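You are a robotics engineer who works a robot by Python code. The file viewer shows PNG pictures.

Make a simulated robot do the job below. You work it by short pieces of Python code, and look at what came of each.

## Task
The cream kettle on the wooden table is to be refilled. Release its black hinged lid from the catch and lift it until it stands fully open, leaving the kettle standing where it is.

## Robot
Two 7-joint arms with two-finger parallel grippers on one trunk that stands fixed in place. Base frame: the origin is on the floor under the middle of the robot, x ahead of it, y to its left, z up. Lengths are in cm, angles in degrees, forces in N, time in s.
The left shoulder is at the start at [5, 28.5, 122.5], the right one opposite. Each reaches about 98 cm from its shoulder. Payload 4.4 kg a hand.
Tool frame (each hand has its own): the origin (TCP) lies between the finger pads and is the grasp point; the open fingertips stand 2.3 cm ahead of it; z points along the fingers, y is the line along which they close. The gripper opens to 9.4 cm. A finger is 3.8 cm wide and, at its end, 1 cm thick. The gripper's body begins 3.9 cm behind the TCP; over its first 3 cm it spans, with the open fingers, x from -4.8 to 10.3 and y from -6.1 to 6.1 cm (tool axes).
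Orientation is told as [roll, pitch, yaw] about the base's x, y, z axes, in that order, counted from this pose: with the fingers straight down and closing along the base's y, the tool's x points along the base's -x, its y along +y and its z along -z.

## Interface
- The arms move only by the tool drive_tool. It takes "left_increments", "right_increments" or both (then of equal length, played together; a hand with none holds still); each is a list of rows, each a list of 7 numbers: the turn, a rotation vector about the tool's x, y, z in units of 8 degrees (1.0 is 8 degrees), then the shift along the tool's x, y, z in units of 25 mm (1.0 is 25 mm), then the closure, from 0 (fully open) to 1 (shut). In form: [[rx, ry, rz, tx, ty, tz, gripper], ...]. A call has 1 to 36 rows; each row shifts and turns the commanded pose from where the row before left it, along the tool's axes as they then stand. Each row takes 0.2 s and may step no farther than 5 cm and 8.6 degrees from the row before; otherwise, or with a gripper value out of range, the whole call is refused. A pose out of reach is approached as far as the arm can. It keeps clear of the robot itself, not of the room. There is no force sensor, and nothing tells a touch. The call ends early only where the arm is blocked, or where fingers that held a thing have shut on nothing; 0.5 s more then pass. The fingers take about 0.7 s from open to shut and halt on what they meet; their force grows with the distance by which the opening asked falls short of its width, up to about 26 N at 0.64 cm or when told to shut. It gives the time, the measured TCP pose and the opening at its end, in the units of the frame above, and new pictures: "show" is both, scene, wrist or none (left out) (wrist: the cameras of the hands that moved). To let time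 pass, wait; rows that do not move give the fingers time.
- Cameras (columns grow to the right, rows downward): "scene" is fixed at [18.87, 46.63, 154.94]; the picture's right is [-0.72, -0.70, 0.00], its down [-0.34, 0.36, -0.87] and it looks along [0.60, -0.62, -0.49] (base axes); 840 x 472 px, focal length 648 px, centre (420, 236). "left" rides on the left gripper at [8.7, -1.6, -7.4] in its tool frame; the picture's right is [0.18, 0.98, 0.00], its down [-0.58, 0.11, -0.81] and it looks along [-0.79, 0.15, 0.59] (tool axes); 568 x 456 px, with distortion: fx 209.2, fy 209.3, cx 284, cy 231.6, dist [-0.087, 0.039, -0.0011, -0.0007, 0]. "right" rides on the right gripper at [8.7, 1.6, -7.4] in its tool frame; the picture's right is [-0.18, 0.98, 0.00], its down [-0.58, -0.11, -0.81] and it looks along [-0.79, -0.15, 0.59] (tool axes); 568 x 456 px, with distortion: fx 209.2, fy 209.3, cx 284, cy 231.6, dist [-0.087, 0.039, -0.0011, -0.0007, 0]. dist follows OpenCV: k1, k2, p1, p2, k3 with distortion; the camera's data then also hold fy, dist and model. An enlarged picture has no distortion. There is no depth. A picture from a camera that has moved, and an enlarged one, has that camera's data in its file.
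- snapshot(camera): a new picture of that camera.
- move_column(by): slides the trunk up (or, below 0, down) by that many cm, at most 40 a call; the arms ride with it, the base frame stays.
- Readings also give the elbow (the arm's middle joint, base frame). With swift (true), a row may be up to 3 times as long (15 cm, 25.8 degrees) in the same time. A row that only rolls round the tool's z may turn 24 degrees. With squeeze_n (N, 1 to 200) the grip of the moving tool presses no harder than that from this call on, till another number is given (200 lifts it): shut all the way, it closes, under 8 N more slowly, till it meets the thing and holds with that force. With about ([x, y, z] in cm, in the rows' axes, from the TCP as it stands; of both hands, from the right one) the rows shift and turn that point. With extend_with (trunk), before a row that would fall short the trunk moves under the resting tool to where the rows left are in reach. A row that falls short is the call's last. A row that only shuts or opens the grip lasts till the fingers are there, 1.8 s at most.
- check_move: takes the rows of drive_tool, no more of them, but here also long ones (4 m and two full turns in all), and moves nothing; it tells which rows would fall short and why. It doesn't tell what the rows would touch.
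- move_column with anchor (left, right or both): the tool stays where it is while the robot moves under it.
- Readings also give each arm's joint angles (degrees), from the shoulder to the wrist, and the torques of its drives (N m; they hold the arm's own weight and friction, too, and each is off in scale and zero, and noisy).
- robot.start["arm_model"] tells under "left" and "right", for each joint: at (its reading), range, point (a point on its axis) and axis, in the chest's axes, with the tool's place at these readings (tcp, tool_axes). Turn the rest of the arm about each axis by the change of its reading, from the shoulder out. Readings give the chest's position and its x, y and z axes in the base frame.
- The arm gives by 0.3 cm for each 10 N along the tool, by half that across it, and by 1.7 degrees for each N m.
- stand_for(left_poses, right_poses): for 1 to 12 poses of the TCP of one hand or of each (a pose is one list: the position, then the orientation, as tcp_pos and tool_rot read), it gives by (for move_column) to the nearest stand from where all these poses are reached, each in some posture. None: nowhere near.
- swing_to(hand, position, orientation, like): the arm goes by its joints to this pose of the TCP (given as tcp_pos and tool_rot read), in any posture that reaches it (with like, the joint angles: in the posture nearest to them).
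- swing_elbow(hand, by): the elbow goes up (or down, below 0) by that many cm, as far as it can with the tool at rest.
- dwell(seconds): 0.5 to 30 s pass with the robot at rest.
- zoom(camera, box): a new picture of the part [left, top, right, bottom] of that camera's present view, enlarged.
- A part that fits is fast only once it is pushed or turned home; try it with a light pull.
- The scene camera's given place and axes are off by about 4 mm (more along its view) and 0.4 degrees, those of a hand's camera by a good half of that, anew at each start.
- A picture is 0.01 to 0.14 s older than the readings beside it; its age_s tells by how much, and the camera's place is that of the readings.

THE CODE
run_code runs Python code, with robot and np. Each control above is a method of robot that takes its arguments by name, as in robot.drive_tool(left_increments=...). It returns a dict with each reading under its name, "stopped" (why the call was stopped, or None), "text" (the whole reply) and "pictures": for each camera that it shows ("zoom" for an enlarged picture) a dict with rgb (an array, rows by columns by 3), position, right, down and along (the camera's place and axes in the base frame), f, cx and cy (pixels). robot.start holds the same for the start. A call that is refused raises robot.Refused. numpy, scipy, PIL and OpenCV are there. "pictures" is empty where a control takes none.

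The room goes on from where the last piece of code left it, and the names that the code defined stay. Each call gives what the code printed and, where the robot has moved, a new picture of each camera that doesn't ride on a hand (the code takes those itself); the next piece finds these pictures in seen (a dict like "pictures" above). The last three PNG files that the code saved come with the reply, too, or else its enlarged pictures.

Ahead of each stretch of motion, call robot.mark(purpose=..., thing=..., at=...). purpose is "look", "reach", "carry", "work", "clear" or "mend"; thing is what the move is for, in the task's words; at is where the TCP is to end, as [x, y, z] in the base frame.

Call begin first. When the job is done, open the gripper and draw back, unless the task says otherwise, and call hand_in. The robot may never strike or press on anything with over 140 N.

Request:
begin()

```text
The code runs in /workdir/runs/start0.
time_s: 0.0
left_tcp_pos: [63.27, 24.64, 126.78]
left_tool_rot: [0.0, 0.0, 0.0]
left_finger_gap: 9.39
left_joint angles: [99.1, 38.1, -74.9, 87.8, 96.8, -110.8, 52.0]
left_joint torques: [20.22, -1.37, 14.89, -0.05, 0.05, -0.23, 0.27]
left_elbow: [38.64, 52.85, 128.49]
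right_tcp_pos: [56.62, -28.92, 126.89]
right_tool_rot: [-0.1, 0.0, -0.1]
right_finger_gap: 9.4
right_joint angles: [94.5, 46.8, -67.0, 100.6, 98.5, -115.2, 56.3]
right_joint torques: [24.49, -1.52, 11.28, -0.74, -0.04, 0.0, -0.16]
right_elbow: [34.97, -57.63, 125.79]
trunk travel left (down, up): [-30.5, 25.9]
chest position: [-0.03, 0.03, 122.63]
chest axes: [[1.0, 0.0, 0.0], [0.0, 1.0, 0.0], [0.0, 0.0, 1.0]]
at 0 s; pictures: scene
```

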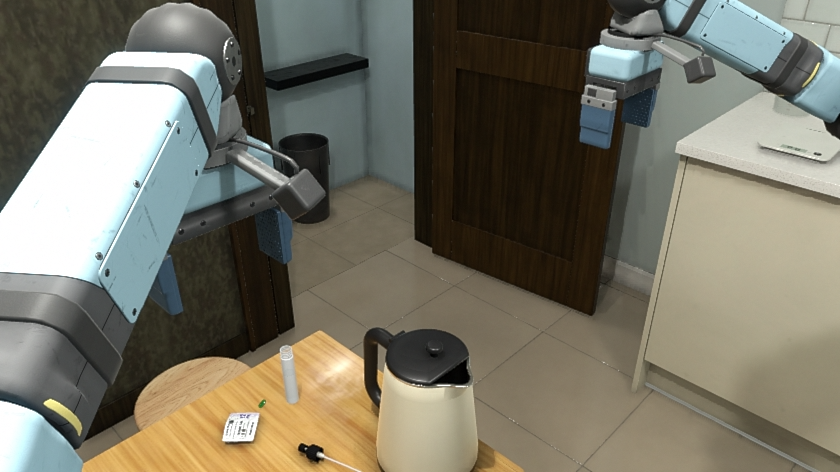

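```python
from PIL import Image
import json
print(robot.start.keys())
print(robot.start['arm_model'])
def sv(p,n): Image.fromarray(p['rgb']).save(n)
z=robot.zoom(camera='scene',box=[340,300,500,420]); P0=z['pictures']['zoom']; sv(P0,'z0.png')
print({k:v for k,v in P0.items() if k!='rgb'},P0['rgb'].shape)
l=robot.snapshot(camera='left'); PL=l['pictures']['left']; sv(PL,'l.png')
r=robot.snapshot(camera='right'); PR=r['pictures']['right']; sv(PR,'r.png')
print({k:v for k,v in PL.items() if k!='rgb'})
print({k:v for k,v in PR.items() if k!='rgb'})
```

```text
dict_keys(['stopped', 'text', 'time_s', 'left_tcp_pos', 'left_tool_rot', 'left_finger_gap', 'left_joint angles', 'left_joint torques', 'left_elbow', 'right_tcp_pos', 'right_tool_rot', 'right_finger_gap', 'right_joint angles', 'right_joint torques', 'right_elbow', 'trunk travel left (down, up)', 'chest position', 'chest axes', 'pictures', 'arm_model'])
{'left': {'at': [99.11, 38.08, -74.92, 87.84, 96.84, -110.82, 51.98], 'range': [[-66.0, 170.0], [-23.0, 147.0], [-147.0, 147.0], [2.0, 144.0], [-164.0, 164.0], [-115.0, 115.0], [-172.0, 172.0]], 'point': [[5.0, 20.94, 0.0], [5.0, 28.5, 0.0], [14.79, 36.27, 1.57], [38.74, 52.88, 5.93], [47.62, 44.75, 10.71], [63.28, 24.72, 20.38], [63.28, 24.72, 14.88]], 'axis': [[0.0, -1.0, 0.0], [-0.1583, 0.0, 0.9874], [-0.7772, -0.6168, -0.1246], [0.3112, -0.2048, -0.928], [-0.5757, 0.7363, -0.3555], [-0.7878, -0.616, 0.0], [0.0, 0.0001, 1.0]], 'slides': [False, False, False, False, False, False, False], 'tcp': [63.28, 24.72, 4.18], 'tool_axes': [[-1.0, -0.0001, 0.0], [-0.0001, 1.0, -0.0001], [0.0, -0.0001, -1.0]]}, 'right': {'at': [94.52, 46.83, -66.98, 100.62, 98.55, -115.17, 56.31], 'range': [[-66.0, 170.0], [-23.0, 147.0], [-147.0, 147.0], [2.0, 144.0], [-164.0, 164.0], [-115.0, 115.0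], [-172.0, 172.0]], 'point': [[5.0, -20.94, 0.0], [5.0, -28.5, 0.0], [13.59, -37.69, 0.68], [34.92, -57.87, 3.15], [42.92, -49.43, 8.86], [56.57, -28.94, 20.43], [56.57, -28.94, 14.93]], 'axis': [[0.0, -1.0, 0.0], [0.0788, 0.0, -0.9969], [0.682, -0.7294, 0.0539], [-0.3569, -0.2675, 0.895], [0.5017, 0.7533, 0.4252], [0.8323, -0.5544, 0.0001], [0.0001, -0.0001, -1.0]], 'slides': [False, False, False, False, False, False, False], 'tcp': [56.57, -28.95, 4.23], 'tool_axes': [[-1.0, -0.0004, -0.0001], [-0.0004, 1.0, -0.0001], [0.0001, -0.0001, -1.0]]}}
{'position': array([ 18.87,  46.63, 154.94]), 'right': array([-0.7178, -0.6963,  0.    ]), 'down': array([-0.3446,  0.3553, -0.8689]), 'along': array([ 0.605 , -0.6237, -0.495 ]), 'f': 2550.4, 'cx': 420.0, 'cy': -251.7, 'age_s': 0.029} (472, 840, 3)
{'position': array([ 54.55,  23.11, 134.14]), 'right': array([-1.834e-01,  9.830e-01, -9.000e-04]), 'down': array([0.581 , 0.1091, 0.8066]), 'along': array([ 0.793 ,  0.1475, -0.5911]), 'f': 209.2, 'cx': 284.0, 'cy': 231.6, 'fy': 209.3, 'dist': array([-0.087 ,  0.039 , -0.0011, -0.0007,  0.    ]), 'model': 'radial', 'age_s': 0.024}
{'position': array([ 47.78, -27.37, 134.17]), 'right': array([1.836e-01, 9.830e-01, 6.000e-04]), 'down': array([ 0.5806, -0.109 ,  0.8069]), 'along': array([ 0.7932, -0.1477, -0.5907]), 'f': 209.2, 'cx': 284.0, 'cy': 231.6, 'fy': 209.3, 'dist': array([-0.087 ,  0.039 , -0.0011, -0.0007,  0.    ]), 'model': 'radial', 'age_s': 0.032}
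at 0 s; pictures: z0.png, l.png, r.png
```

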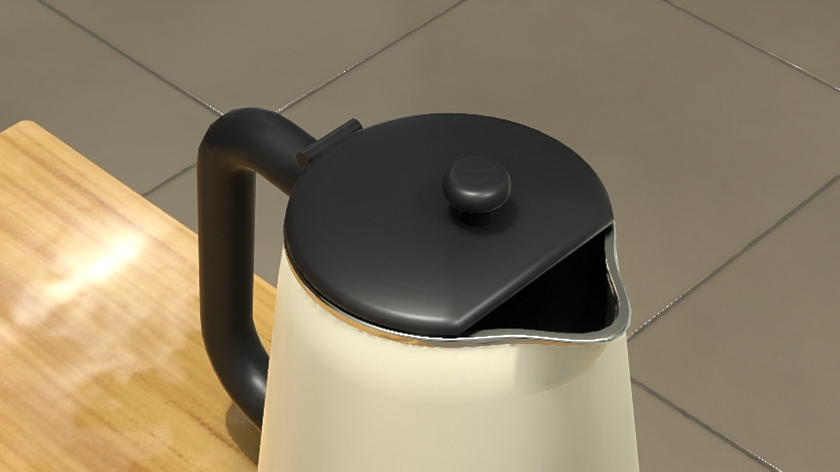

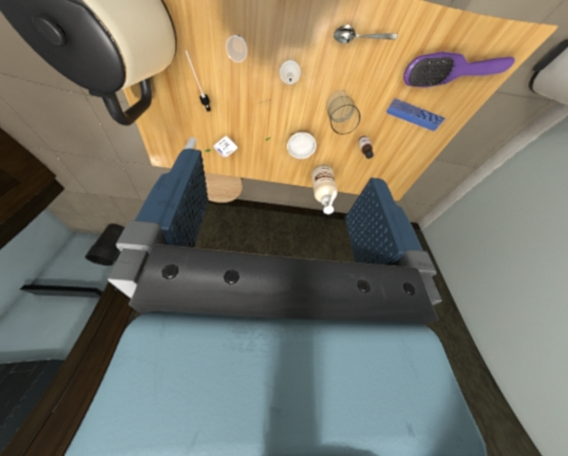

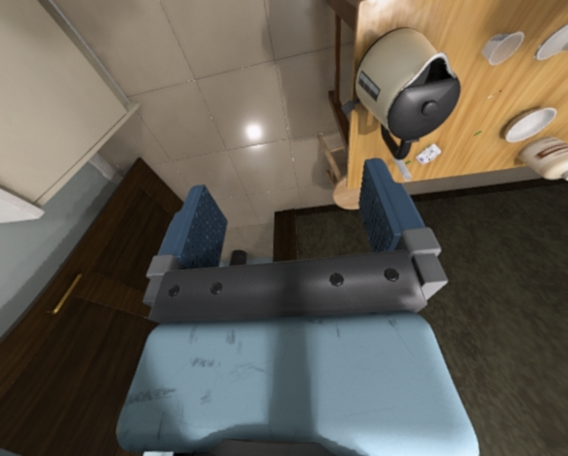

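```python
z=robot.zoom(camera='left',box=[0,0,190,140]); P1=z['pictures']['zoom']; sv(P1,'z1.png')
print({k:v for k,v in P1.items() if k!='rgb'},P1['rgb'].shape)
z=robot.zoom(camera='right',box=[330,20,480,170]); P2=z['pictures']['zoom']; sv(P2,'z2.png')
print({k:v for k,v in P2.items() if k!='rgb'},P2['rgb'].shape)
z=robot.zoom(camera='scene',box=[270,300,570,472]); P3=z['pictures']['zoom']; sv(P3,'z3.png')
print({k:v for k,v in P3.items() if k!='rgb'},P3['rgb'].shape)
```

```text
{'position': array([ 54.55,  23.11, 134.14]), 'right': array([-1.834e-01,  9.830e-01, -9.000e-04]), 'down': array([0.581 , 0.1091, 0.8066]), 'along': array([ 0.793 ,  0.1475, -0.5911]), 'f': 625.4, 'cx': 856.8, 'cy': 723.4, 'age_s': 0.024} (453, 568, 3)
{'position': array([ 47.78, -27.37, 134.17]), 'right': array([1.836e-01, 9.830e-01, 6.000e-04]), 'down': array([ 0.5806, -0.109 ,  0.8069]), 'along': array([ 0.7932, -0.1477, -0.5907]), 'f': 595.0, 'cx': -75.7, 'cy': 630.0, 'age_s': 0.032} (453, 568, 3)
{'position': array([ 18.87,  46.63, 154.94]), 'right': array([-0.7178, -0.6963,  0.    ]), 'down': array([-0.3446,  0.3553, -0.8689]), 'along': array([ 0.605 , -0.6237, -0.495 ]), 'f': 1779.3, 'cx': 420.0, 'cy': -175.6, 'age_s': 0.029} (472, 840, 3)
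at 0 s; pictures: z1.png, z2.png, z3.png
```

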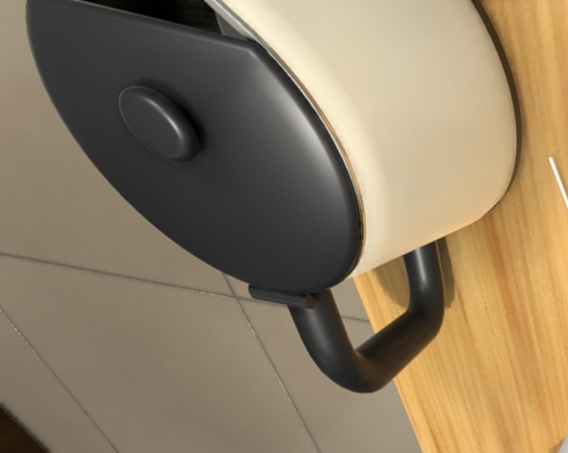

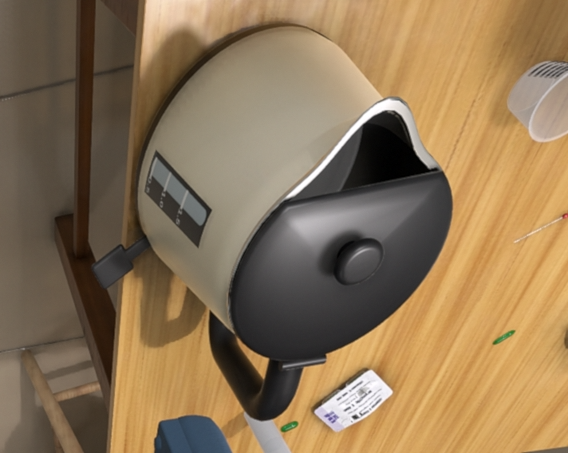

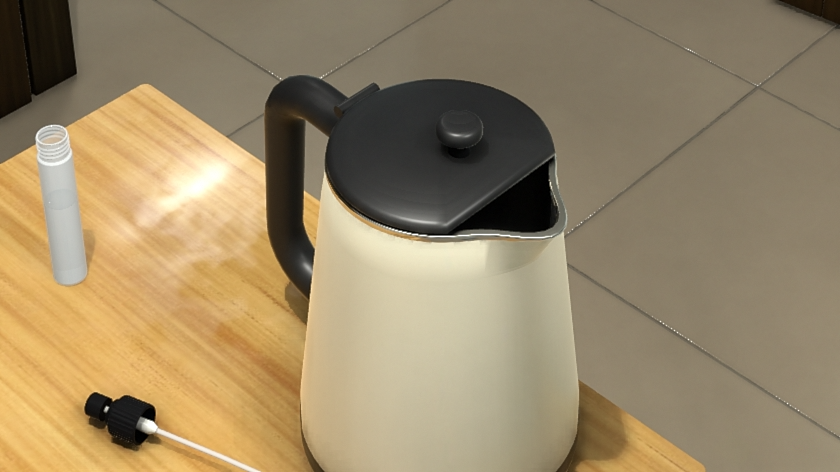

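```python
def ray(P,u,v):
    d=P['along']+P['right']*(u-P['cx'])/P['f']+P['down']*(v-P['cy'])/P['f']
    return np.array(P['position']),d/np.linalg.norm(d)
def proj(P,X):
    d=np.array(X)-P['position']; w=d@P['along']
    return np.stack([P['cx']+P['f']*(d@P['right'])/w,P['cy']+P['f']*(d@P['down'])/w],-1)
def tri(obs):
    A=np.zeros((3,3));b=np.zeros(3)
    for P,u,v in obs:
        o,d=ray(P,u,v);M=np.eye(3)-np.outer(d,d);A+=M;b+=M@o
    X=np.linalg.solve(A,b)
    return X.round(2),[np.round(np.linalg.norm(np.cross(X-ray(*ob)[0],ray(*ob)[1])),2) for ob in obs]
print('knob',tri([(P0,476.5,184),(P1,158,123),(P2,359,261)]))
print('hinge +y',tri([(P0,302,159),(P1,313,302),(P2,326,359)]))
print('hinge -y',tri([(P0,357,125),(P1,252,290),(P2,282,364)]))
print('corner +y',tri([(P0,459,334),(P1,253,40),(P2,444,171)]))
print('corner -y',tri([(P0,613,222),(P2,285,201)]))
print('spout',tri([(P0,622,335),(P2,395,99)]))
print('blister',tri([(robot.start['pictures']['scene'],241,428),(P2,353,401)]))
print('green',tri([(robot.start['pictures']['scene'],262,404),(P2,290,426)]))
z=robot.zoom(camera='scene',box=[380,320,480,395]); P4=z['pictures']['zoom']; sv(P4,'z4.png')
z=robot.zoom(camera='right',box=[385,70,465,150]); P5=z['pictures']['zoom']; sv(P5,'z5.png')
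z=robot.zoom(camera='left',box=[20,0,130,110]); P6=z['pictures']['zoom']; sv(P6,'z6.png')
def gam(P,n,g=0.55,s=1.5):
    im=Image.fromarray((255*(P['rgb']/255.)**g).astype(np.uint8)); im=im.resize((int(im.width*s),int(im.height*s)),Image.BICUBIC); im.save(n)
gam(P4,'z4.png',s=2);gam(P5,'z5.png',s=2);gam(P6,'z6.png',s=2)
```

```text
knob (array([66.79, -5.65, 96.94]), [np.float64(0.12), np.float64(0.24), np.float64(0.31)])
hinge +y (array([74.31, -4.14, 94.68]), [np.float64(0.1), np.float64(0.21), np.float64(0.31)])
hinge -y (array([74.21, -7.02, 94.73]), [np.float64(0.1), np.float64(0.18), np.float64(0.23)])
corner +y (array([63.82, -1.55, 94.63]), [np.float64(0.2), np.float64(0.27), np.float64(0.42)])
corner -y (array([63.98, -9.63, 94.49]), [np.float64(0.24), np.float64(0.24)])
spout (array([60.16, -5.46, 94.38]), [np.float64(0.37), np.float64(0.37)])
blister (array([93.51, 11.99, 75.15]), [np.float64(0.21), np.float64(0.21)])
green (array([95.92,  6.33, 74.85]), [np.float64(0.18), np.float64(0.18)])
at 0 s; pictures: z4.png, z5.png, z6.png
```

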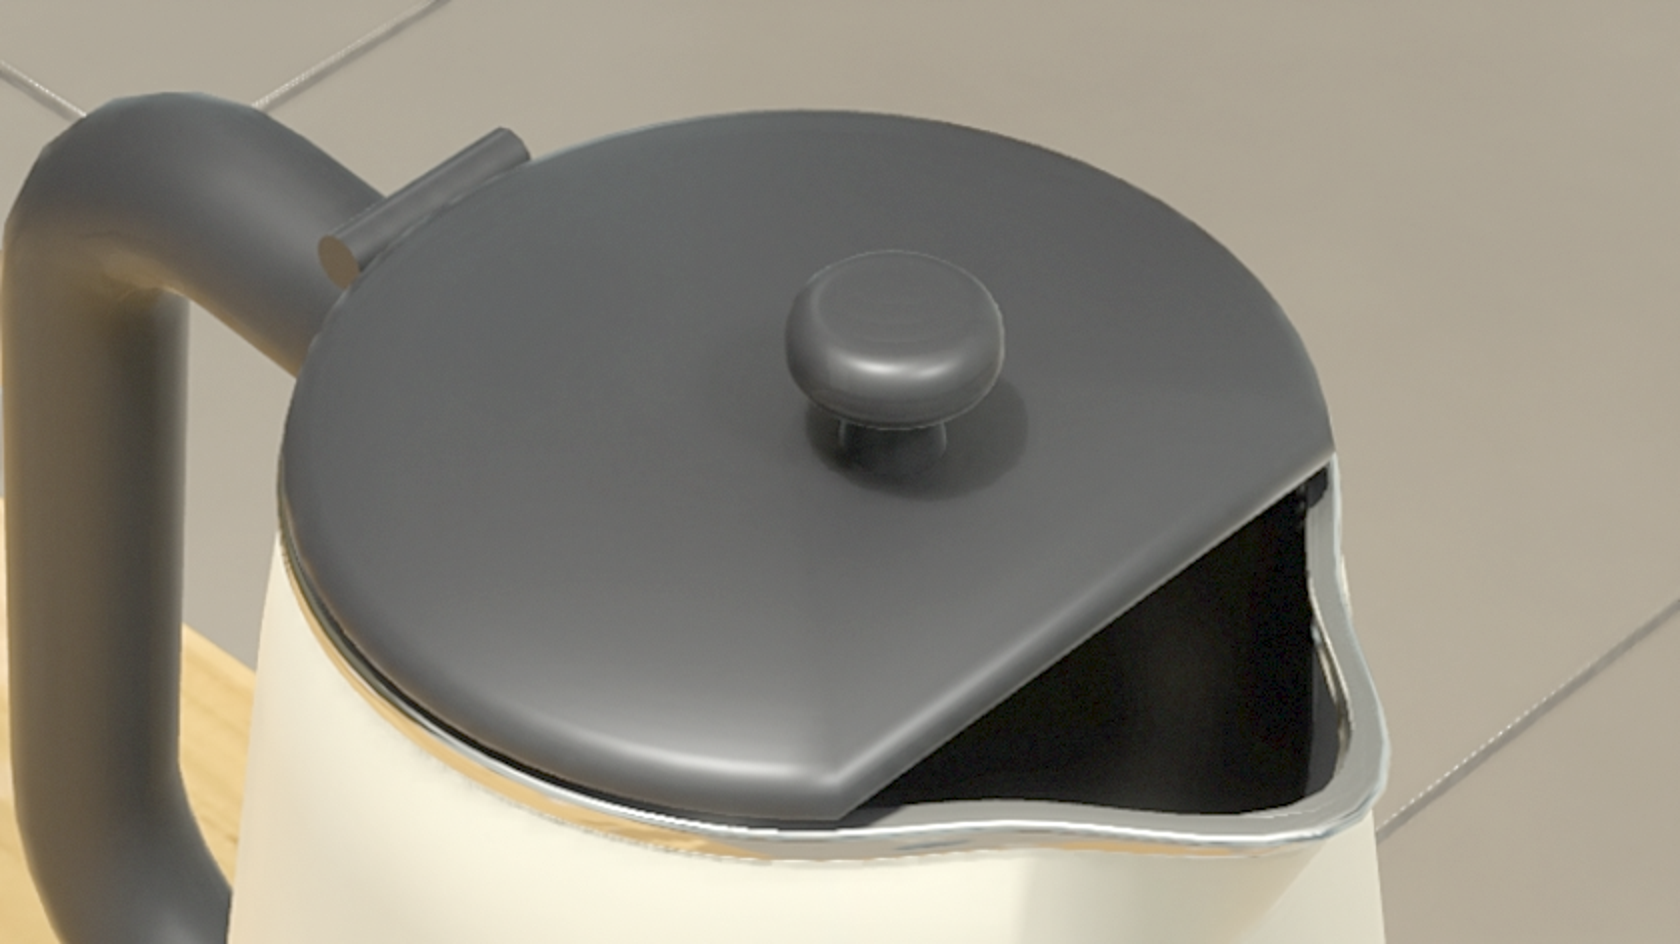

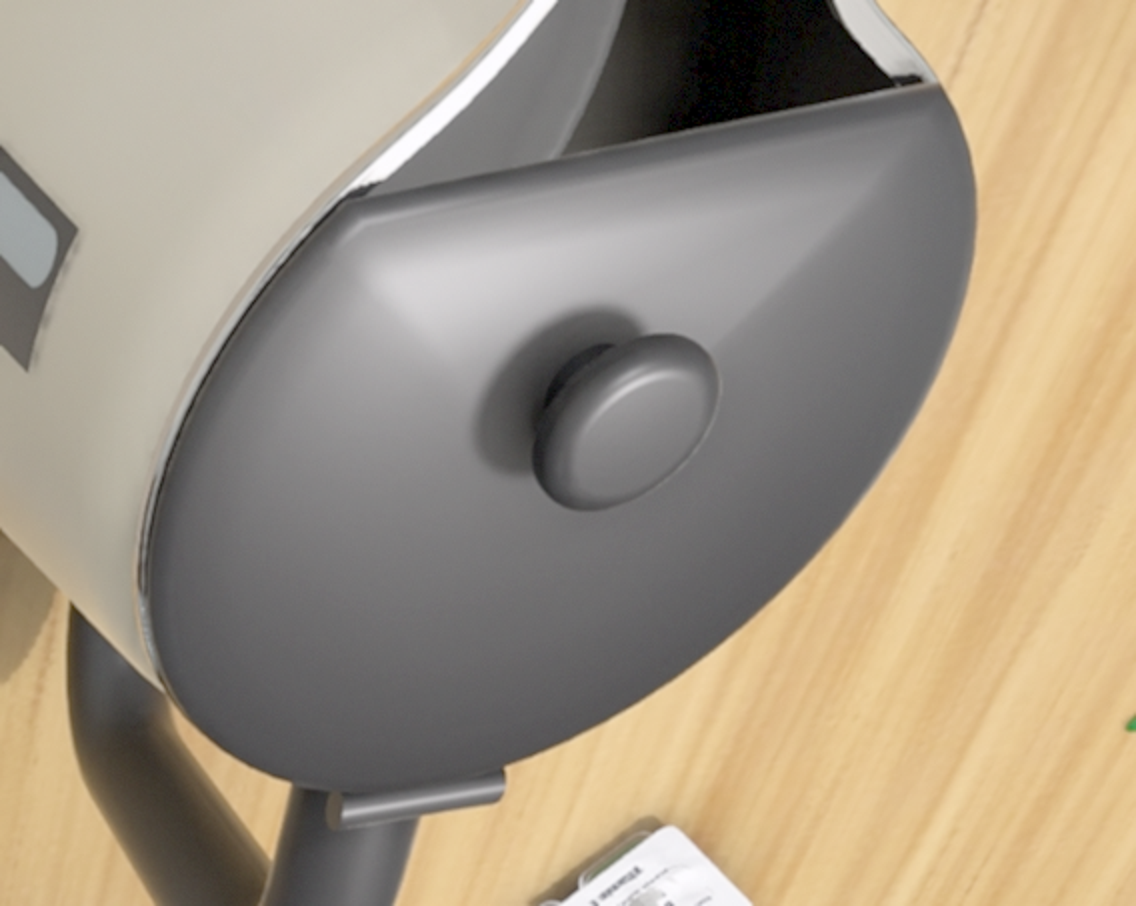

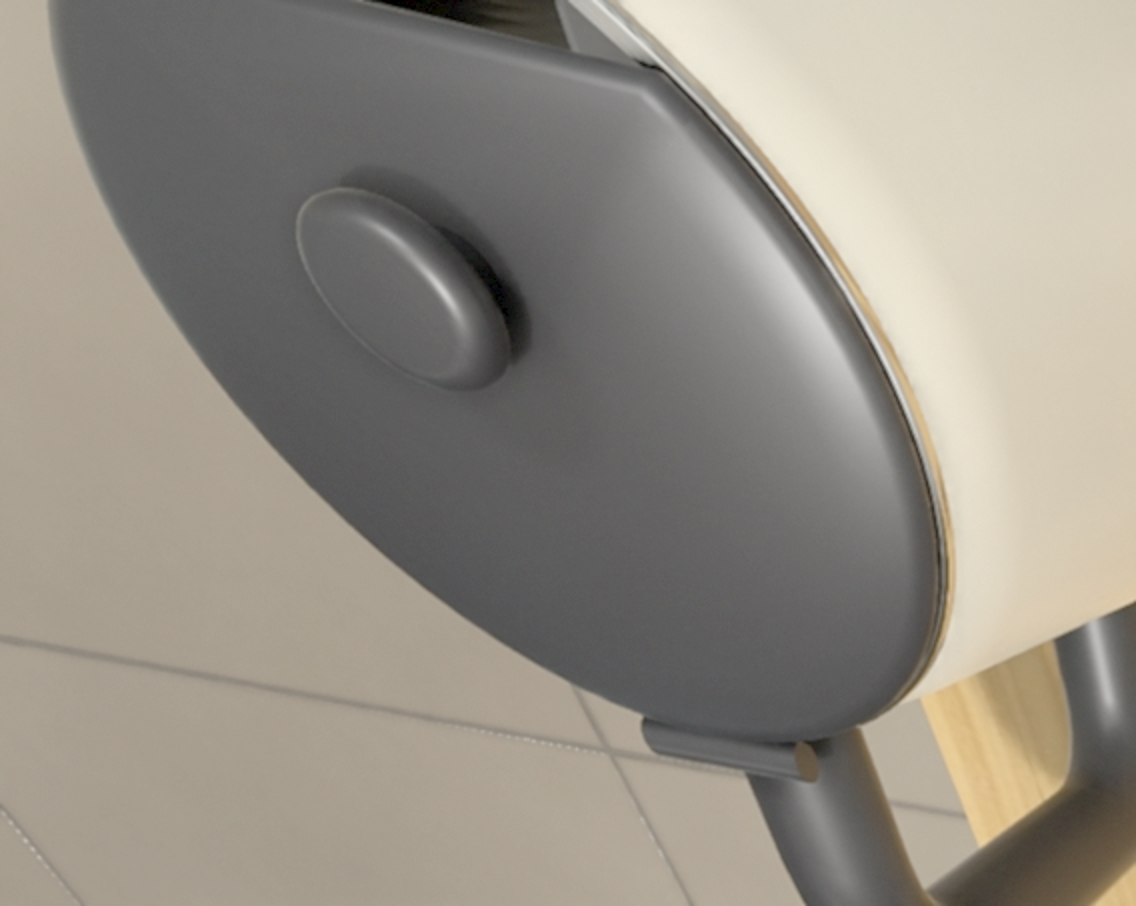

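```python
from scipy.spatial.transform import Rotation as Rot, Slerp
import cv2
z=robot.zoom(camera='scene',box=[560,20,730,160]); P7=z['pictures']['zoom']; gam(P7,'z7.png',g=0.8)
z=robot.zoom(camera='scene',box=[130,130,340,330]); P8=z['pictures']['zoom']; gam(P8,'z8.png',g=0.7)
z=robot.zoom(camera='right',box=[130,130,460,340]); P9=z['pictures']['zoom']; gam(P9,'z9.png',g=0.7,s=2)
R0=np.diag([-1.,1,-1])
def Rm(rpy): return Rot.from_euler('xyz',rpy,degrees=True).as_matrix()@R0
def rpy(R): return Rot.from_matrix(R@R0.T).as_euler('xyz',degrees=True)
def Ry(a): return Rot.from_euler('y',a,degrees=True).as_matrix()
H=np.array([74.25,-5.6,94.7]); K=np.array([66.8,-5.6,96.9]); kt=np.array([0.9,0,1.3])
def pose(th,alpha):
    R=Ry(alpha-90)@R0
    k=H+Ry(th)@(K-H)
    return k-R@kt,R
for th,al in [(0,35),(0,40),(0,45),(30,70),(60,100),(70,110),(80,110),(90,110),(90,120),(100,110),(100,115),(110,110),(110,115)]:
    p,R=pose(th,al)
    try:
        s=robot.stand_for(right_poses=[list(p)+list(rpy(R))]); print(th,al,p.round(1),R[:,2].round(2),s['text'])
    except Exception as e: print(th,al,e)
```

```text
0 35 [66.3 -5.6 98.4] [ 0.82  0.   -0.57] by: 0.0
0 40 [66.4 -5.6 98.4] [ 0.77  0.   -0.64] by: 0.0
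0 45 [66.5 -5.6 98.5] [ 0.71  0.   -0.71] by: 0.0
30 70 [ 69.3  -5.6 101.9] [ 0.34  0.   -0.94] by: 0.0
60 100 [ 73.5  -5.6 103.4] [-0.17  0.   -0.98] by: 0.0
70 110 [ 75.1  -5.6 103.4] [-0.34  0.   -0.94] by: None
80 110 [ 76.4  -5.6 103.3] [-0.34  0.   -0.94] by: None
90 110 [ 77.7  -5.6 103.1] [-0.34  0.   -0.94] by: None
90 120 [ 77.9  -5.6 102.8] [-0.5   0.   -0.87] by: None
100 110 [ 79.   -5.6 102.6] [-0.34  0.   -0.94] by: None
100 115 [ 79.1  -5.6 102.5] [-0.42  0.   -0.91] by: None
110 110 [ 80.2  -5.6 101.9] [-0.34  0.   -0.94] by: None
110 115 [ 80.2  -5.6 101.7] [-0.42  0.   -0.91] by: None
at 0 s; pictures: scene, z7.png, z8.png, z9.png
```

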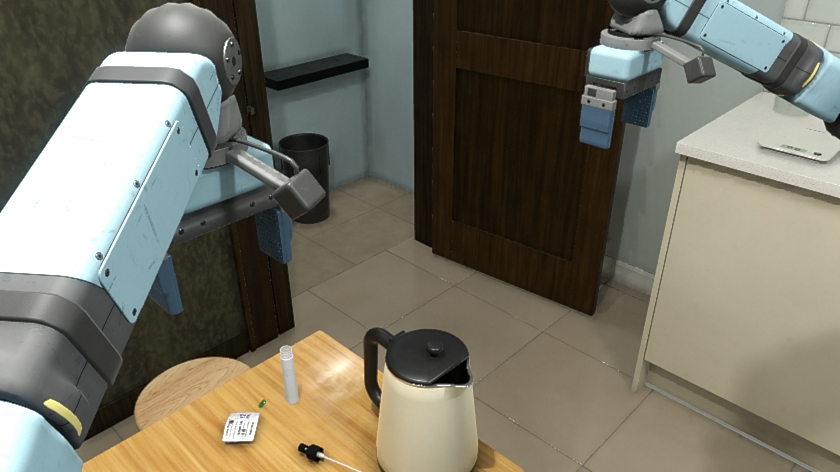

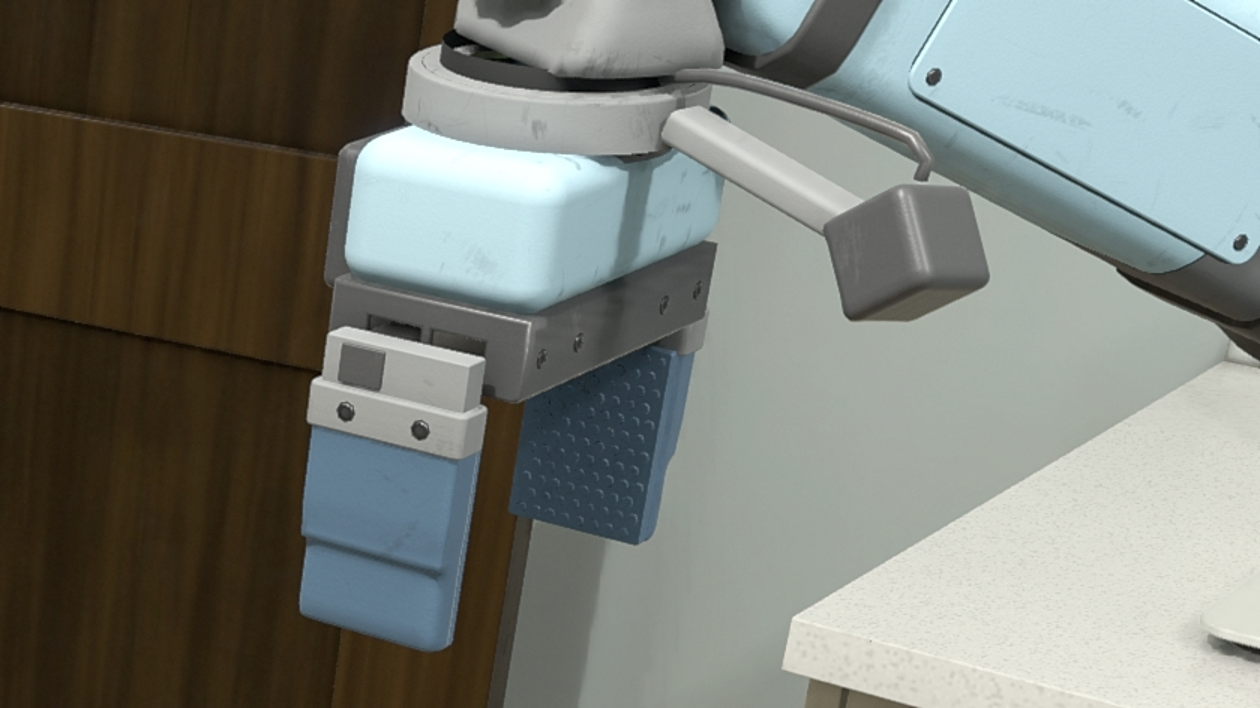

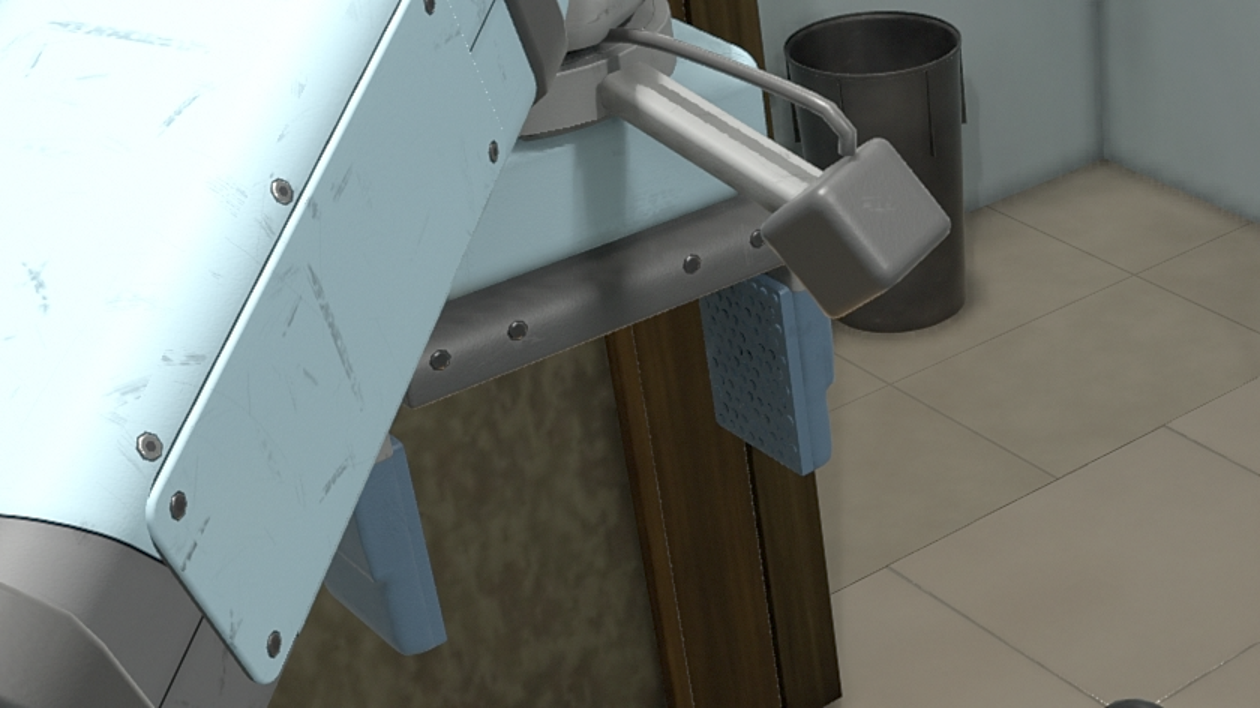

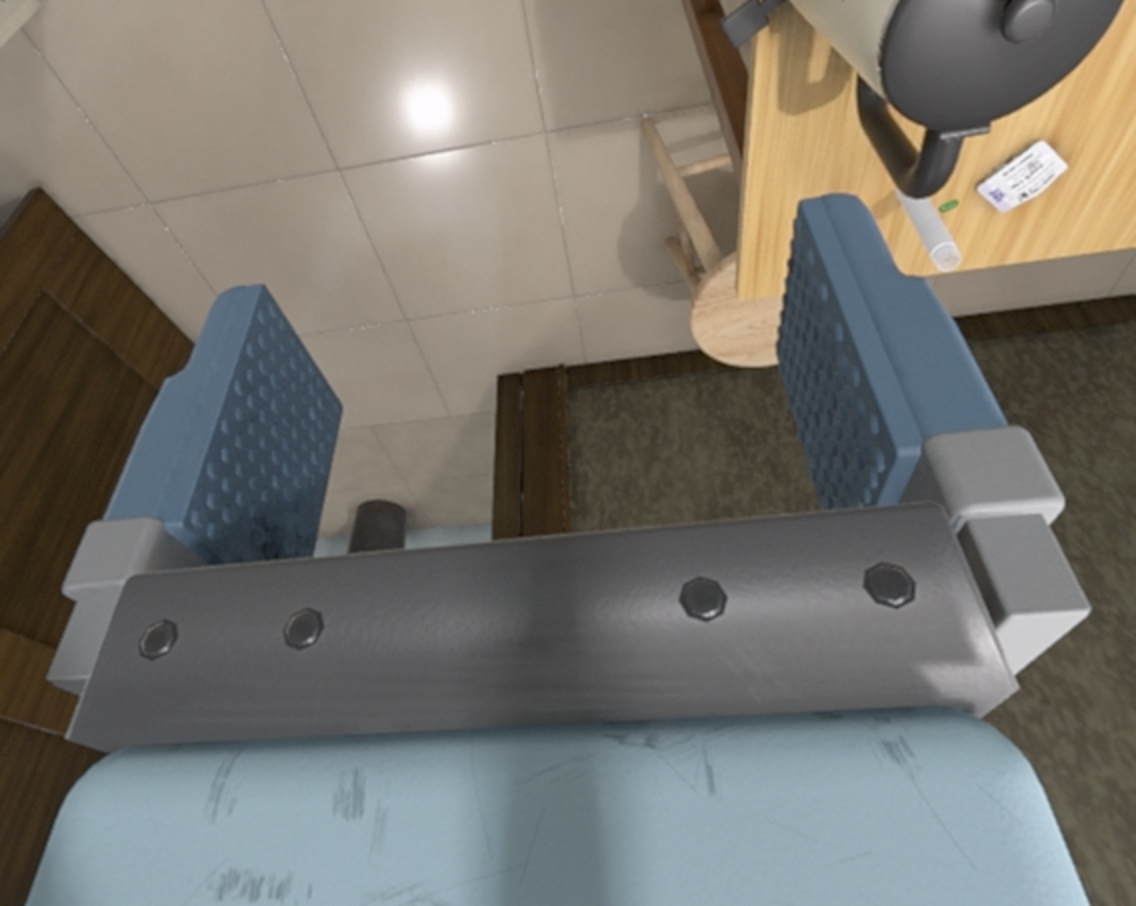

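```python
from scipy.optimize import least_squares
AM=robot.start['arm_model']
def fk(q,h='right',cz=122.63,full=False):
    m=AM[h];R=np.eye(3);t=np.zeros(3);pts=[]
    for i in range(7):
        a=np.array(m['axis'][i]);a=a/np.linalg.norm(a);p=np.array(m['point'][i])
        pts.append(R@p+t+[0,0,cz])
        Ri=Rot.from_rotvec(a*np.radians(q[i]-m['at'][i])).as_matrix()
        t=R@(p-Ri@p)+t;R=R@Ri
    P=R@np.array(m['tcp'])+t+[0,0,cz];RR=R@np.array(m['tool_axes']).T
    return (P,RR,np.array(pts)) if full else (P,RR)
def ik(p,R,q0,h='right',cz=122.63,mar=2):
    rg=np.array(AM[h]['range']);lo=rg[:,0]+mar;hi=rg[:,1]-mar
    q0=np.clip(q0,lo+.01,hi-.01)
    def f(q):
        P,RR=fk(q,h,cz)
        return np.r_[P-p,20*Rot.from_matrix(RR@R.T).as_rotvec(),0.002*(q-q0)]
    s=least_squares(f,q0,bounds=(lo,hi));return s.x,np.linalg.norm(s.fun[:6])
q=np.array(AM['right']['at'])
for e in [2,10,20,30,40]:
    qq=q.copy();qq[3]=e;pts=fk(qq,full=True)[2];print(e,np.linalg.norm(pts[5]-pts[1]))
for cz in [122.63,130]:
  q=np.array(AM['right']['at'])
  for th,al in [(0,35),(30,65),(60,95),(70,105),(80,105),(90,105),(90,110),(100,100),(100,105),(100,110),(110,100),(110,110)]:
    p,R=pose(th,al);q,e=ik(p,R,q,cz=cz);print(cz,th,al,q.round(0),round(e,2))
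def rows_for(p0,R0_,poses,g):
    rows=[];p,R=np.array(p0),R0_
    for i,(p1,R1) in enumerate(poses):
        rv=np.degrees(Rot.from_matrix(R.T@R1).as_rotvec())/8
        tv=R.T@(p1-p)/2.5
        rows.append([*map(float,rv),*map(float,tv),float(g[i] if np.ndim(g) else g)]);p,R=p1,R1
    return rows
S=robot.start
for last in [(90,100),(90,110),(100,100),(100,105),(100,110),(110,100),(110,105)]:
    c=robot.check_move(right_increments=rows_for(S['right_tcp_pos'],Rm(S['right_tool_rot']),[pose(0,35),pose(30,65),pose(60,95),pose(*last)],0))
    print(last,c['text'])
```

```text
2 82.0572218091784
10 82.03703119253122
20 81.45027754250164
30 80.24401519055354
40 78.42744187709228
122.63 0 35 [ 73.  24. -90. 101.  18. -77.  86.] 0.0
122.63 30 65 [ 75.  20. -78.  87.  53. -85.  65.] 0.0
122.63 60 95 [  78.    9.  -70.   58.   74. -102.   47.] 0.0
122.63 70 105 [  80.    3.  -69.   43.   78. -108.   40.] 0.0
122.63 80 105 [  81.    0.  -70.   37.   77. -107.   36.] 0.0
122.63 90 105 [  82.   -3.  -70.   30.   77. -106.   32.] 0.0
122.63 90 110 [  84.   -8.  -70.   17.   77. -108.   26.] 0.0
122.63 100 100 [  82.   -2.  -71.   31.   74. -101.   32.] 0.0
122.63 100 105 [  84.   -7.  -71.   19.   75. -104.   26.] 0.0
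122.63 100 110 [  86.  -13.  -71.    6.   76. -106.   20.] 0.65
122.63 110 100 [  83.   -6.  -71.   22.   74. -100.   28.] 0.0
122.63 110 110 [  85.  -13.  -71.    6.   75. -104.   19.] 1.55
130 0 35 [ 67.  23. -93.  96.  12. -73.  89.] 0.0
130 30 65 [ 70.  20. -81.  85.  49. -80.  66.] 0.0
130 60 95 [ 73.   8. -72.  56.  71. -96.  45.] 0.0
130 70 105 [  75.    1.  -71.   40.   75. -102.   37.] 0.0
130 80 105 [  76.   -1.  -71.   34.   75. -101.   33.] 0.0
130 90 105 [  78.   -5.  -71.   25.   74. -100.   29.] 0.0
130 90 110 [  81.  -14.  -71.    6.   75. -101.   19.] 0.24
130 100 100 [ 78.  -4. -72.  26.  72. -96.  29.] 0.0
130 100 105 [ 81. -13. -71.   6.  73. -97.  19.] 0.11
130 100 110 [ 80. -13. -71.   6.  74. -99.  19.] 1.23
130 110 100 [ 79. -11. -72.  12.  72. -93.  22.] 0.0
130 110 110 [ 80. -13. -72.   6.  75. -97.  19.] 2.17
(90, 100) every row is in reach
(90, 110) every row is in reach
(100, 100) every row is in reach
(100, 105) every row is in reach
(100, 110) right hand would fall short: row 4 (row 4: the arm is stretched; short by 0.5 cm and 1.0 degrees; no clear posture reaches the last pose from here; it does with the tool turned by [20.0, -21.0, -7.0] degrees about the base axes; with extend_with the robot looks for a place from which the rows are in reach)
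(110, 100) every row is in reach
(110, 105) right hand would fall short: row 4 (row 4: the arm is stretched; short by 0.4 cm and 1.0 degrees; no clear posture reaches the last pose from here; it does with the tool turned by [21.0, -21.0, -6.0] degrees about the base axes; with extend_with the robot looks for a place from which the rows are in reach)
at 0 s; pictures: scene
```

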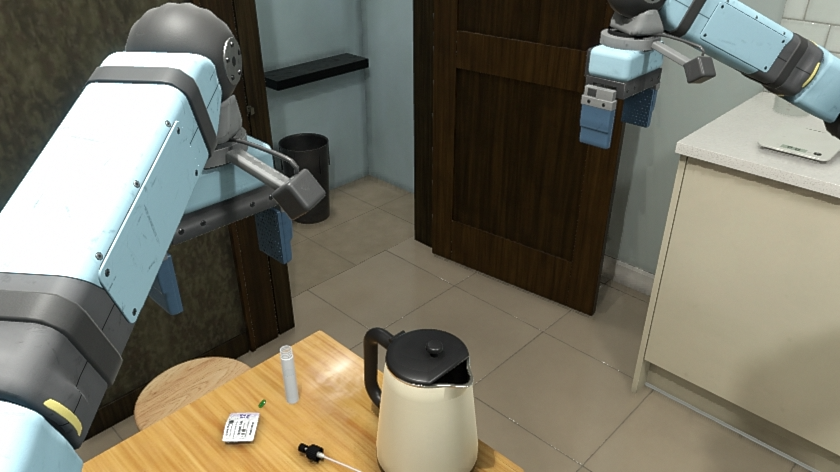

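```python
print('knob',tri([(P4,895/2,339/2),(P5,626/2,422/2),(P6,403/2,289/2)]))
print('hinge +y',tri([(P4,338/2,261/2),(P5,501/2,785/2),(P6,808/2,761/2)]))
print('hinge -y',tri([(P4,512/2,150/2),(P5,334/2,811/2),(P6,651/2,734/2)]))
def line(p0,Ra,p1,Rb,n):
    sl=Slerp([0,1],Rot.from_matrix([Ra,Rb]));out=[]
    for i in range(1,n+1):
        t=i/n;s=t*t*(3-2*t)
        out.append((np.array(p0)+(np.array(p1)-p0)*s,sl(s).as_matrix()))
    return out
pg,Rg=pose(0,25)
pp=pg+np.array([-4.5,0,3.5])
p0=np.array(S['right_tcp_pos']);Rs=Rm(S['right_tool_rot'])
rows=rows_for(p0,Rs,line(p0,Rs,pp,Rg,14),np.linspace(0.03,0.45,14))
c=robot.check_move(right_increments=rows);print(c['text'])
if 'every row' in c['text']:
    robot.mark(purpose='reach',thing='kettle lid knob',at=pp.tolist())
    r=robot.drive_tool(right_increments=rows,show='wrist');print(r['text'],pp)
    sv(r['pictures']['right'],'r.png')
    z=robot.zoom(camera='right',box=[170,30,400,230]); Q1=z['pictures']['zoom']; gam(Q1,'q1.png',s=2)
    z=robot.zoom(camera='scene',box=[350,270,550,410]); Q2=z['pictures']['zoom']; gam(Q2,'q2.png',s=2)
```

```text
knob (array([66.82, -5.65, 96.92]), [np.float64(0.14), np.float64(0.33), np.float64(0.23)])
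hinge +y (array([74.3 , -4.19, 94.66]), [np.float64(0.13), np.float64(0.33), np.float64(0.22)])
hinge -y (array([74.31, -7.08, 94.67]), [np.float64(0.15), np.float64(0.29), np.float64(0.19)])
every row is in reach
time_s: 3.2
left_tcp_pos: [63.27, 24.63, 126.78]
left_tool_rot: [0.0, 0.0, 0.0]
left_finger_gap: 9.39
left_joint angles: [99.1, 38.1, -74.9, 87.8, 96.8, -110.8, 52.0]
left_joint torques: [20.15, -0.71, 15.0, -0.26, 0.09, -0.23, 0.26]
left_elbow: [38.64, 52.85, 128.49]
right_tcp_pos: [61.31, -5.55, 101.73]
right_tool_rot: [0.1, -64.9, -0.1]
right_finger_gap: 5.2
right_joint angles: [80.0, 25.6, -99.5, 111.3, 10.9, -83.8, 97.5]
right_joint torques: [26.05, 0.33, 12.28, 2.46, -0.81, -0.11, -0.21]
right_elbow: [43.09, -44.75, 115.46]
right joints allow a turn about the tool's z of: [140.0, -310.0]
trunk travel left (down, up): [-30.5, 25.9]
chest position: [-0.03, 0.02, 122.63]
chest axes: [[1.0, 0.0, 0.0], [0.0, 1.0, 0.0001], [0.0, -0.0001, 1.0]] [ 61.50215631  -5.6        101.76508075]
at 3 s; pictures: scene, r.png, q1.png, q2.png
```

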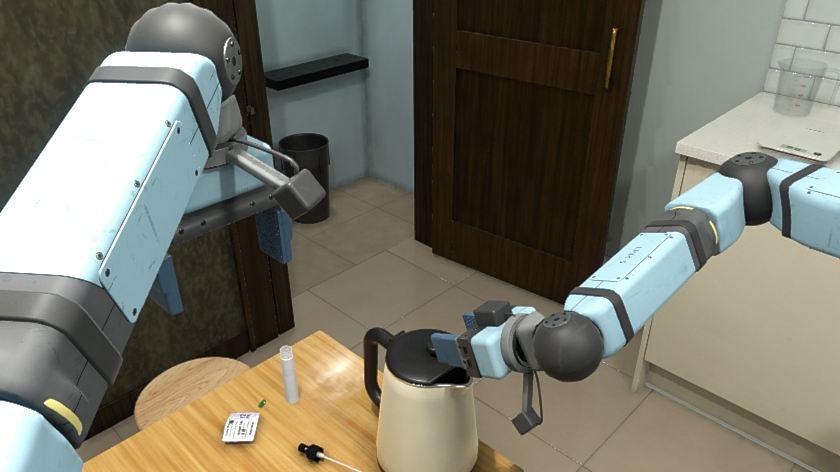

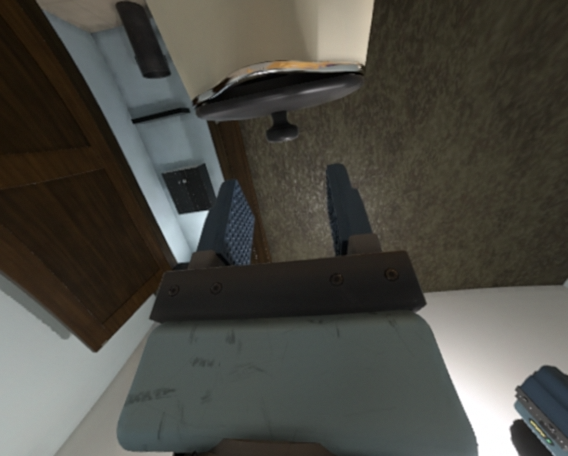

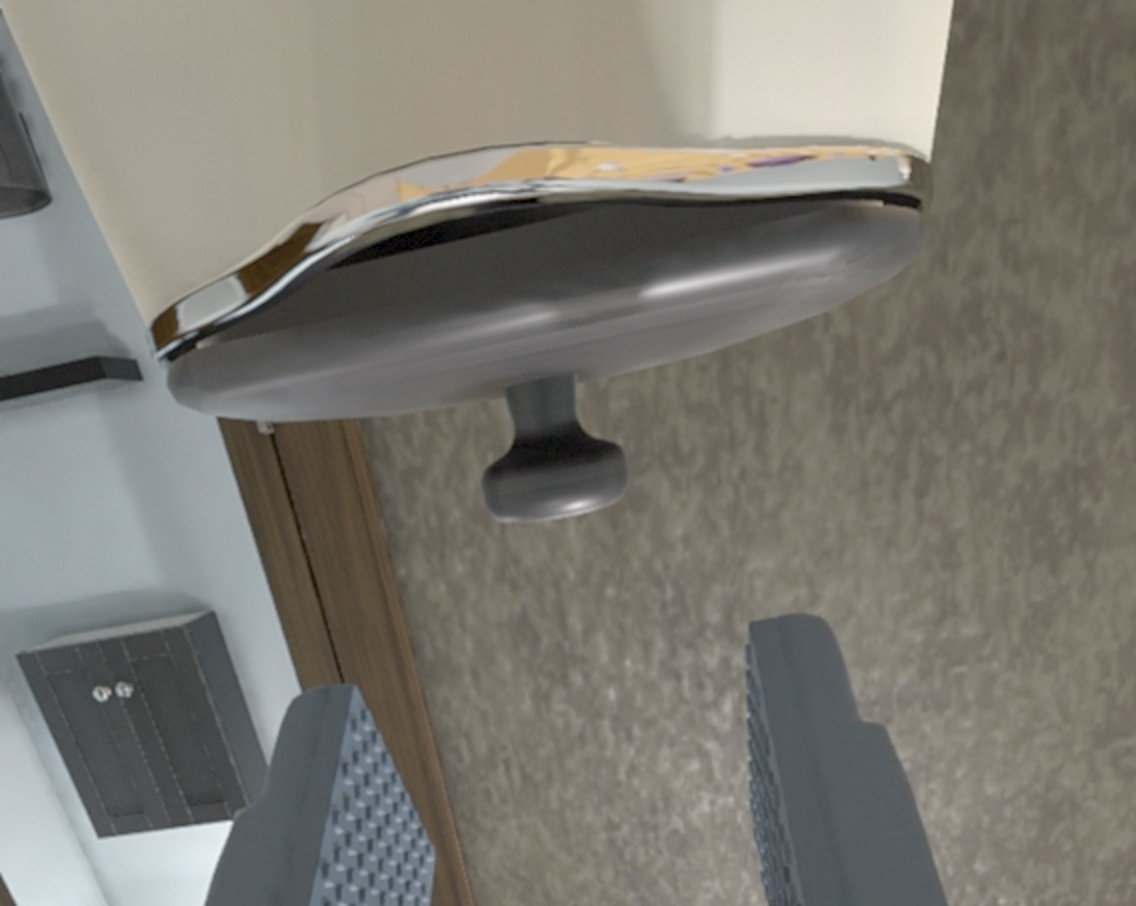

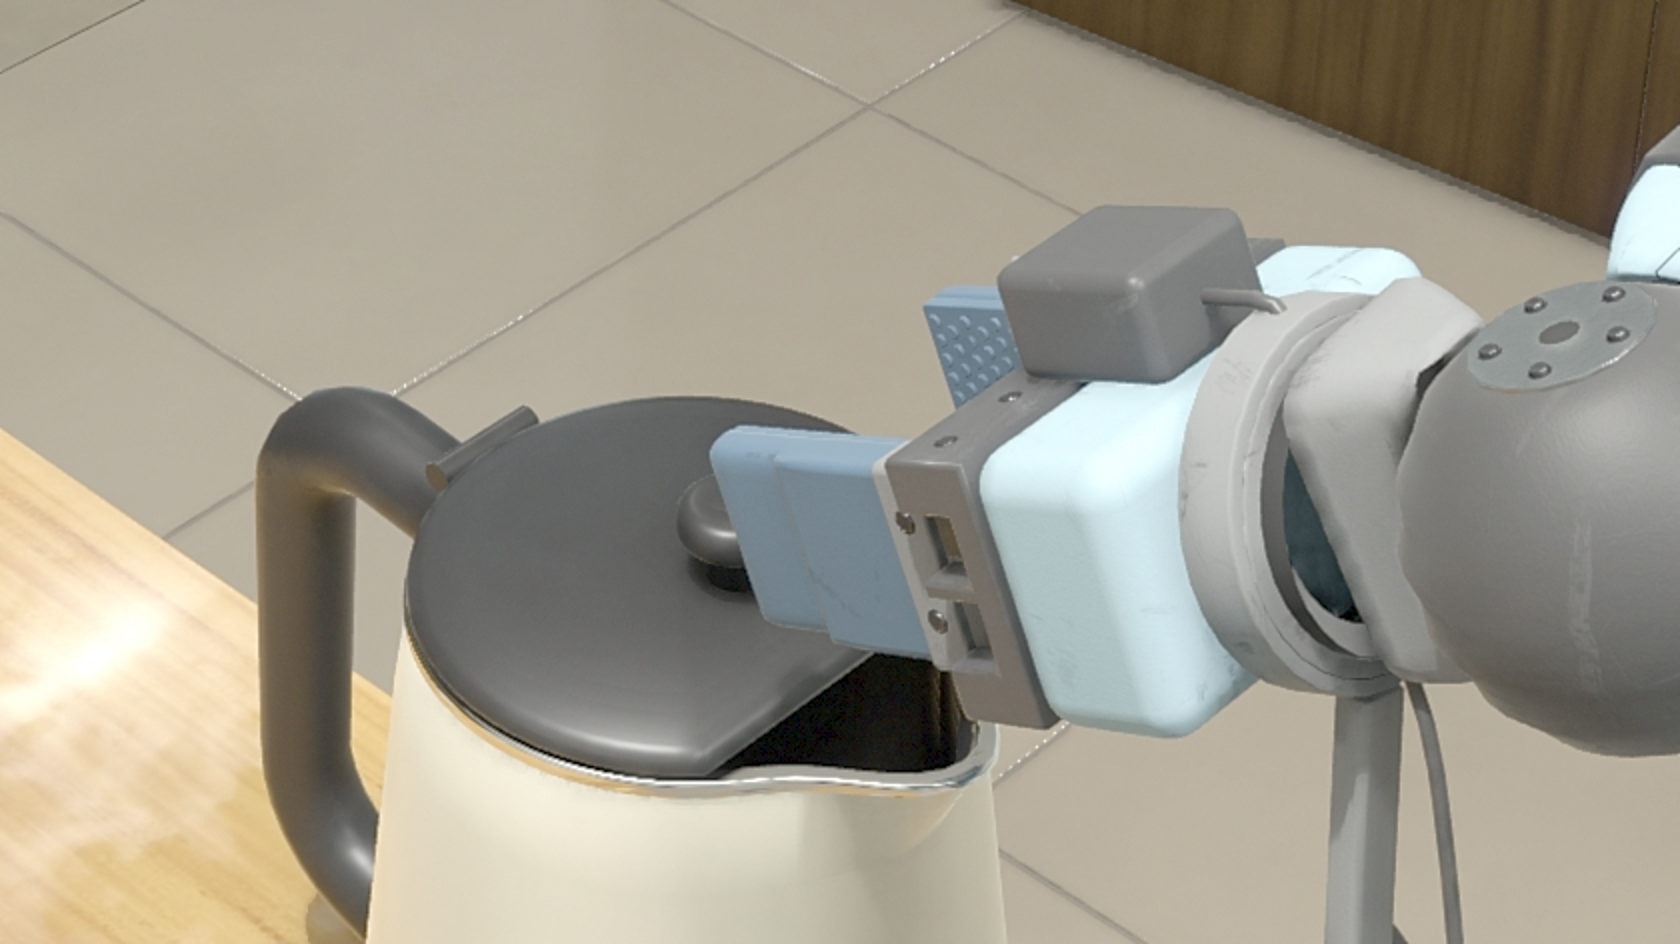

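```python
def tp(r,h='right'): return np.array(r[h+'_tcp_pos']),Rm(r[h+'_tool_rot'])
r1=r
def W(r,v,h='right'):
    p,R=tp(r,h);return p+R@np.array(v)
known=[('r',Q1,W(r1,[1.9,-2.6,2.3]),356/2,685/2),('r',Q1,W(r1,[-1.9,-2.6,2.3]),436/2,858/2),('r',Q1,W(r1,[1.9,2.6,2.3]),750/2,621/2),
('s',Q2,W(r1,[-1.9,-2.6,2.3]),922/2,304/2),('s',Q2,W(r1,[-1.9,2.6,2.3]),737/2,425/2),
('s',P7,W(S,[-1.9,-4.7,2.3]),509/1.5,512/1.5),('s',P7,W(S,[1.9,-4.7,2.3]),640/1.5,545/1.5),
('s',P8,W(S,[-1.9,-4.7,2.3],'left'),717/1.5,424/1.5),('s',P8,W(S,[1.9,-4.7,2.3],'left'),803/1.5,476/1.5),
('r',P9,W(S,[1.9,-4.7,2.3]),262/2,285/2),('r',P9,W(S,[-1.9,-4.7,2.3]),343/2,405/2),('r',P9,W(S,[1.9,4.7,2.3]),801/2,198/2)]
unk={'knob':[('s',P4,895/2,339/2),('r',P5,626/2,422/2),('l',P6,403/2,289/2),('r',Q1,554.5/2,479/2)],
'h+':[('s',P4,338/2,261/2),('r',P5,501/2,785/2),('l',P6,808/2,761/2)],
'h-':[('s',P4,512/2,150/2),('r',P5,334/2,811/2),('l',P6,651/2,734/2)],
'c+':[('s',P4,843/2,818/2),('r',P5,938/2,84/2),('l',P6,655/2,67/2),('r',Q1,860/2,203/2)],
'c-':[('s',P4,1334/2,455/2),('r',P5,342/2,199/2),('r',Q1,210/2,343/2)]}
names=list(unk);ci={'s':0,'r':1,'l':2}
def corr(P,c,x):
    e=x[6*ci[c]:6*ci[c]+6];A=np.array([P['right'],P['down'],P['along']]).T
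    B=A@Rot.from_rotvec(np.radians(e[3:])).as_matrix()
    Q=dict(P);Q['position']=P['position']+A@e[:3];Q['right'],Q['down'],Q['along']=B.T;return Q
def res(x):
    o=[x[:6]/[.3,.3,.5,.3,.3,.3],x[6:18]/np.tile([.17,.17,.3,.17,.17,.17],2)]
    def e(c,P,X,u,v,s):
        Q=corr(P,c,x);return (proj(Q,X)-[u,v])/P['f']*((X-Q['position'])@Q['along'])/s
    for c,P,X,u,v in known:o.append(e(c,P,X,u,v,.05 if c=='r' else .12))
    for i,n in enumerate(names):
        for c,P,u,v in unk[n]:o.append(e(c,P,x[18+3*i:21+3*i],u,v,.2 if n[0]=='c' else .1))
    return np.concatenate(o)
x0=np.r_[np.zeros(18),np.concatenate([tri([ob[1:] for ob in unk[n]])[0] for n in names])]
sol=least_squares(res,x0);XC=sol.x
print(XC[:18].reshape(3,6).round(2));print(dict(zip(names,XC[18:].reshape(-1,3).round(2))));print(sol.fun.round(1))
Qc=corr(Q1,'r',XC)
def atx(P,u,v,x):
    o,d=ray(P,u,v);return (o+d*(x-o[0])/d[0]).round(2)
for n,u,v in [('top',561,519),('base',541,381),('left',482,490),('right',627,467),('neck',548,432)]:print(n,atx(Qc,u/2,v/2,XC[18]))
```

```text
[[ 0.07 -0.15  0.5   0.01 -0.05  0.04]
 [-0.1  -0.13 -0.44  0.01  0.2   0.05]
 [-0.03  0.07  0.09 -0.05 -0.   -0.05]]
{'knob': array([66.67, -5.47, 97.25]), 'h+': array([74.11, -4.02, 94.99]), 'h-': array([74.13, -6.9 , 94.98]), 'c+': array([63.68, -1.43, 94.92]), 'c-': array([63.78, -9.45, 94.9 ])}
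[ 0.2 -0.5  1.   0.  -0.2  0.1 -0.6 -0.8 -1.5  0.1  1.2  0.3 -0.2  0.4
  0.3 -0.3 -0.  -0.3 -0.8 -1.6 -0.   0.1 -0.4 -0.7 -0.2  0.4  0.9 -0.3
 -0.2 -0.  -0.3  0.2 -0.  -0.5  0.2  0.   0.7 -1.   1.1  2.4 -0.6  0.7
  0.1 -0.   0.4  0.2 -0.1  0.1 -0.3 -0.3 -0.1  0.1 -0.  -0.2 -0.2  0.2
  0.2  0.   0.   0.2  0.1 -0.1 -0.2 -0.2  0.2 -0.3  0.2  0.  -0.6 -0.
 -0.5  0.   0.8  0.3 -1.2  0. ]
top [66.67 -5.44 97.88]
base [66.67 -5.42 95.92]
left [66.67 -6.63 97.25]
right [66.67 -4.29 97.3 ]
neck [66.67 -5.44 96.62]
at 3 s; pictures: none, as the robot has not moved
```

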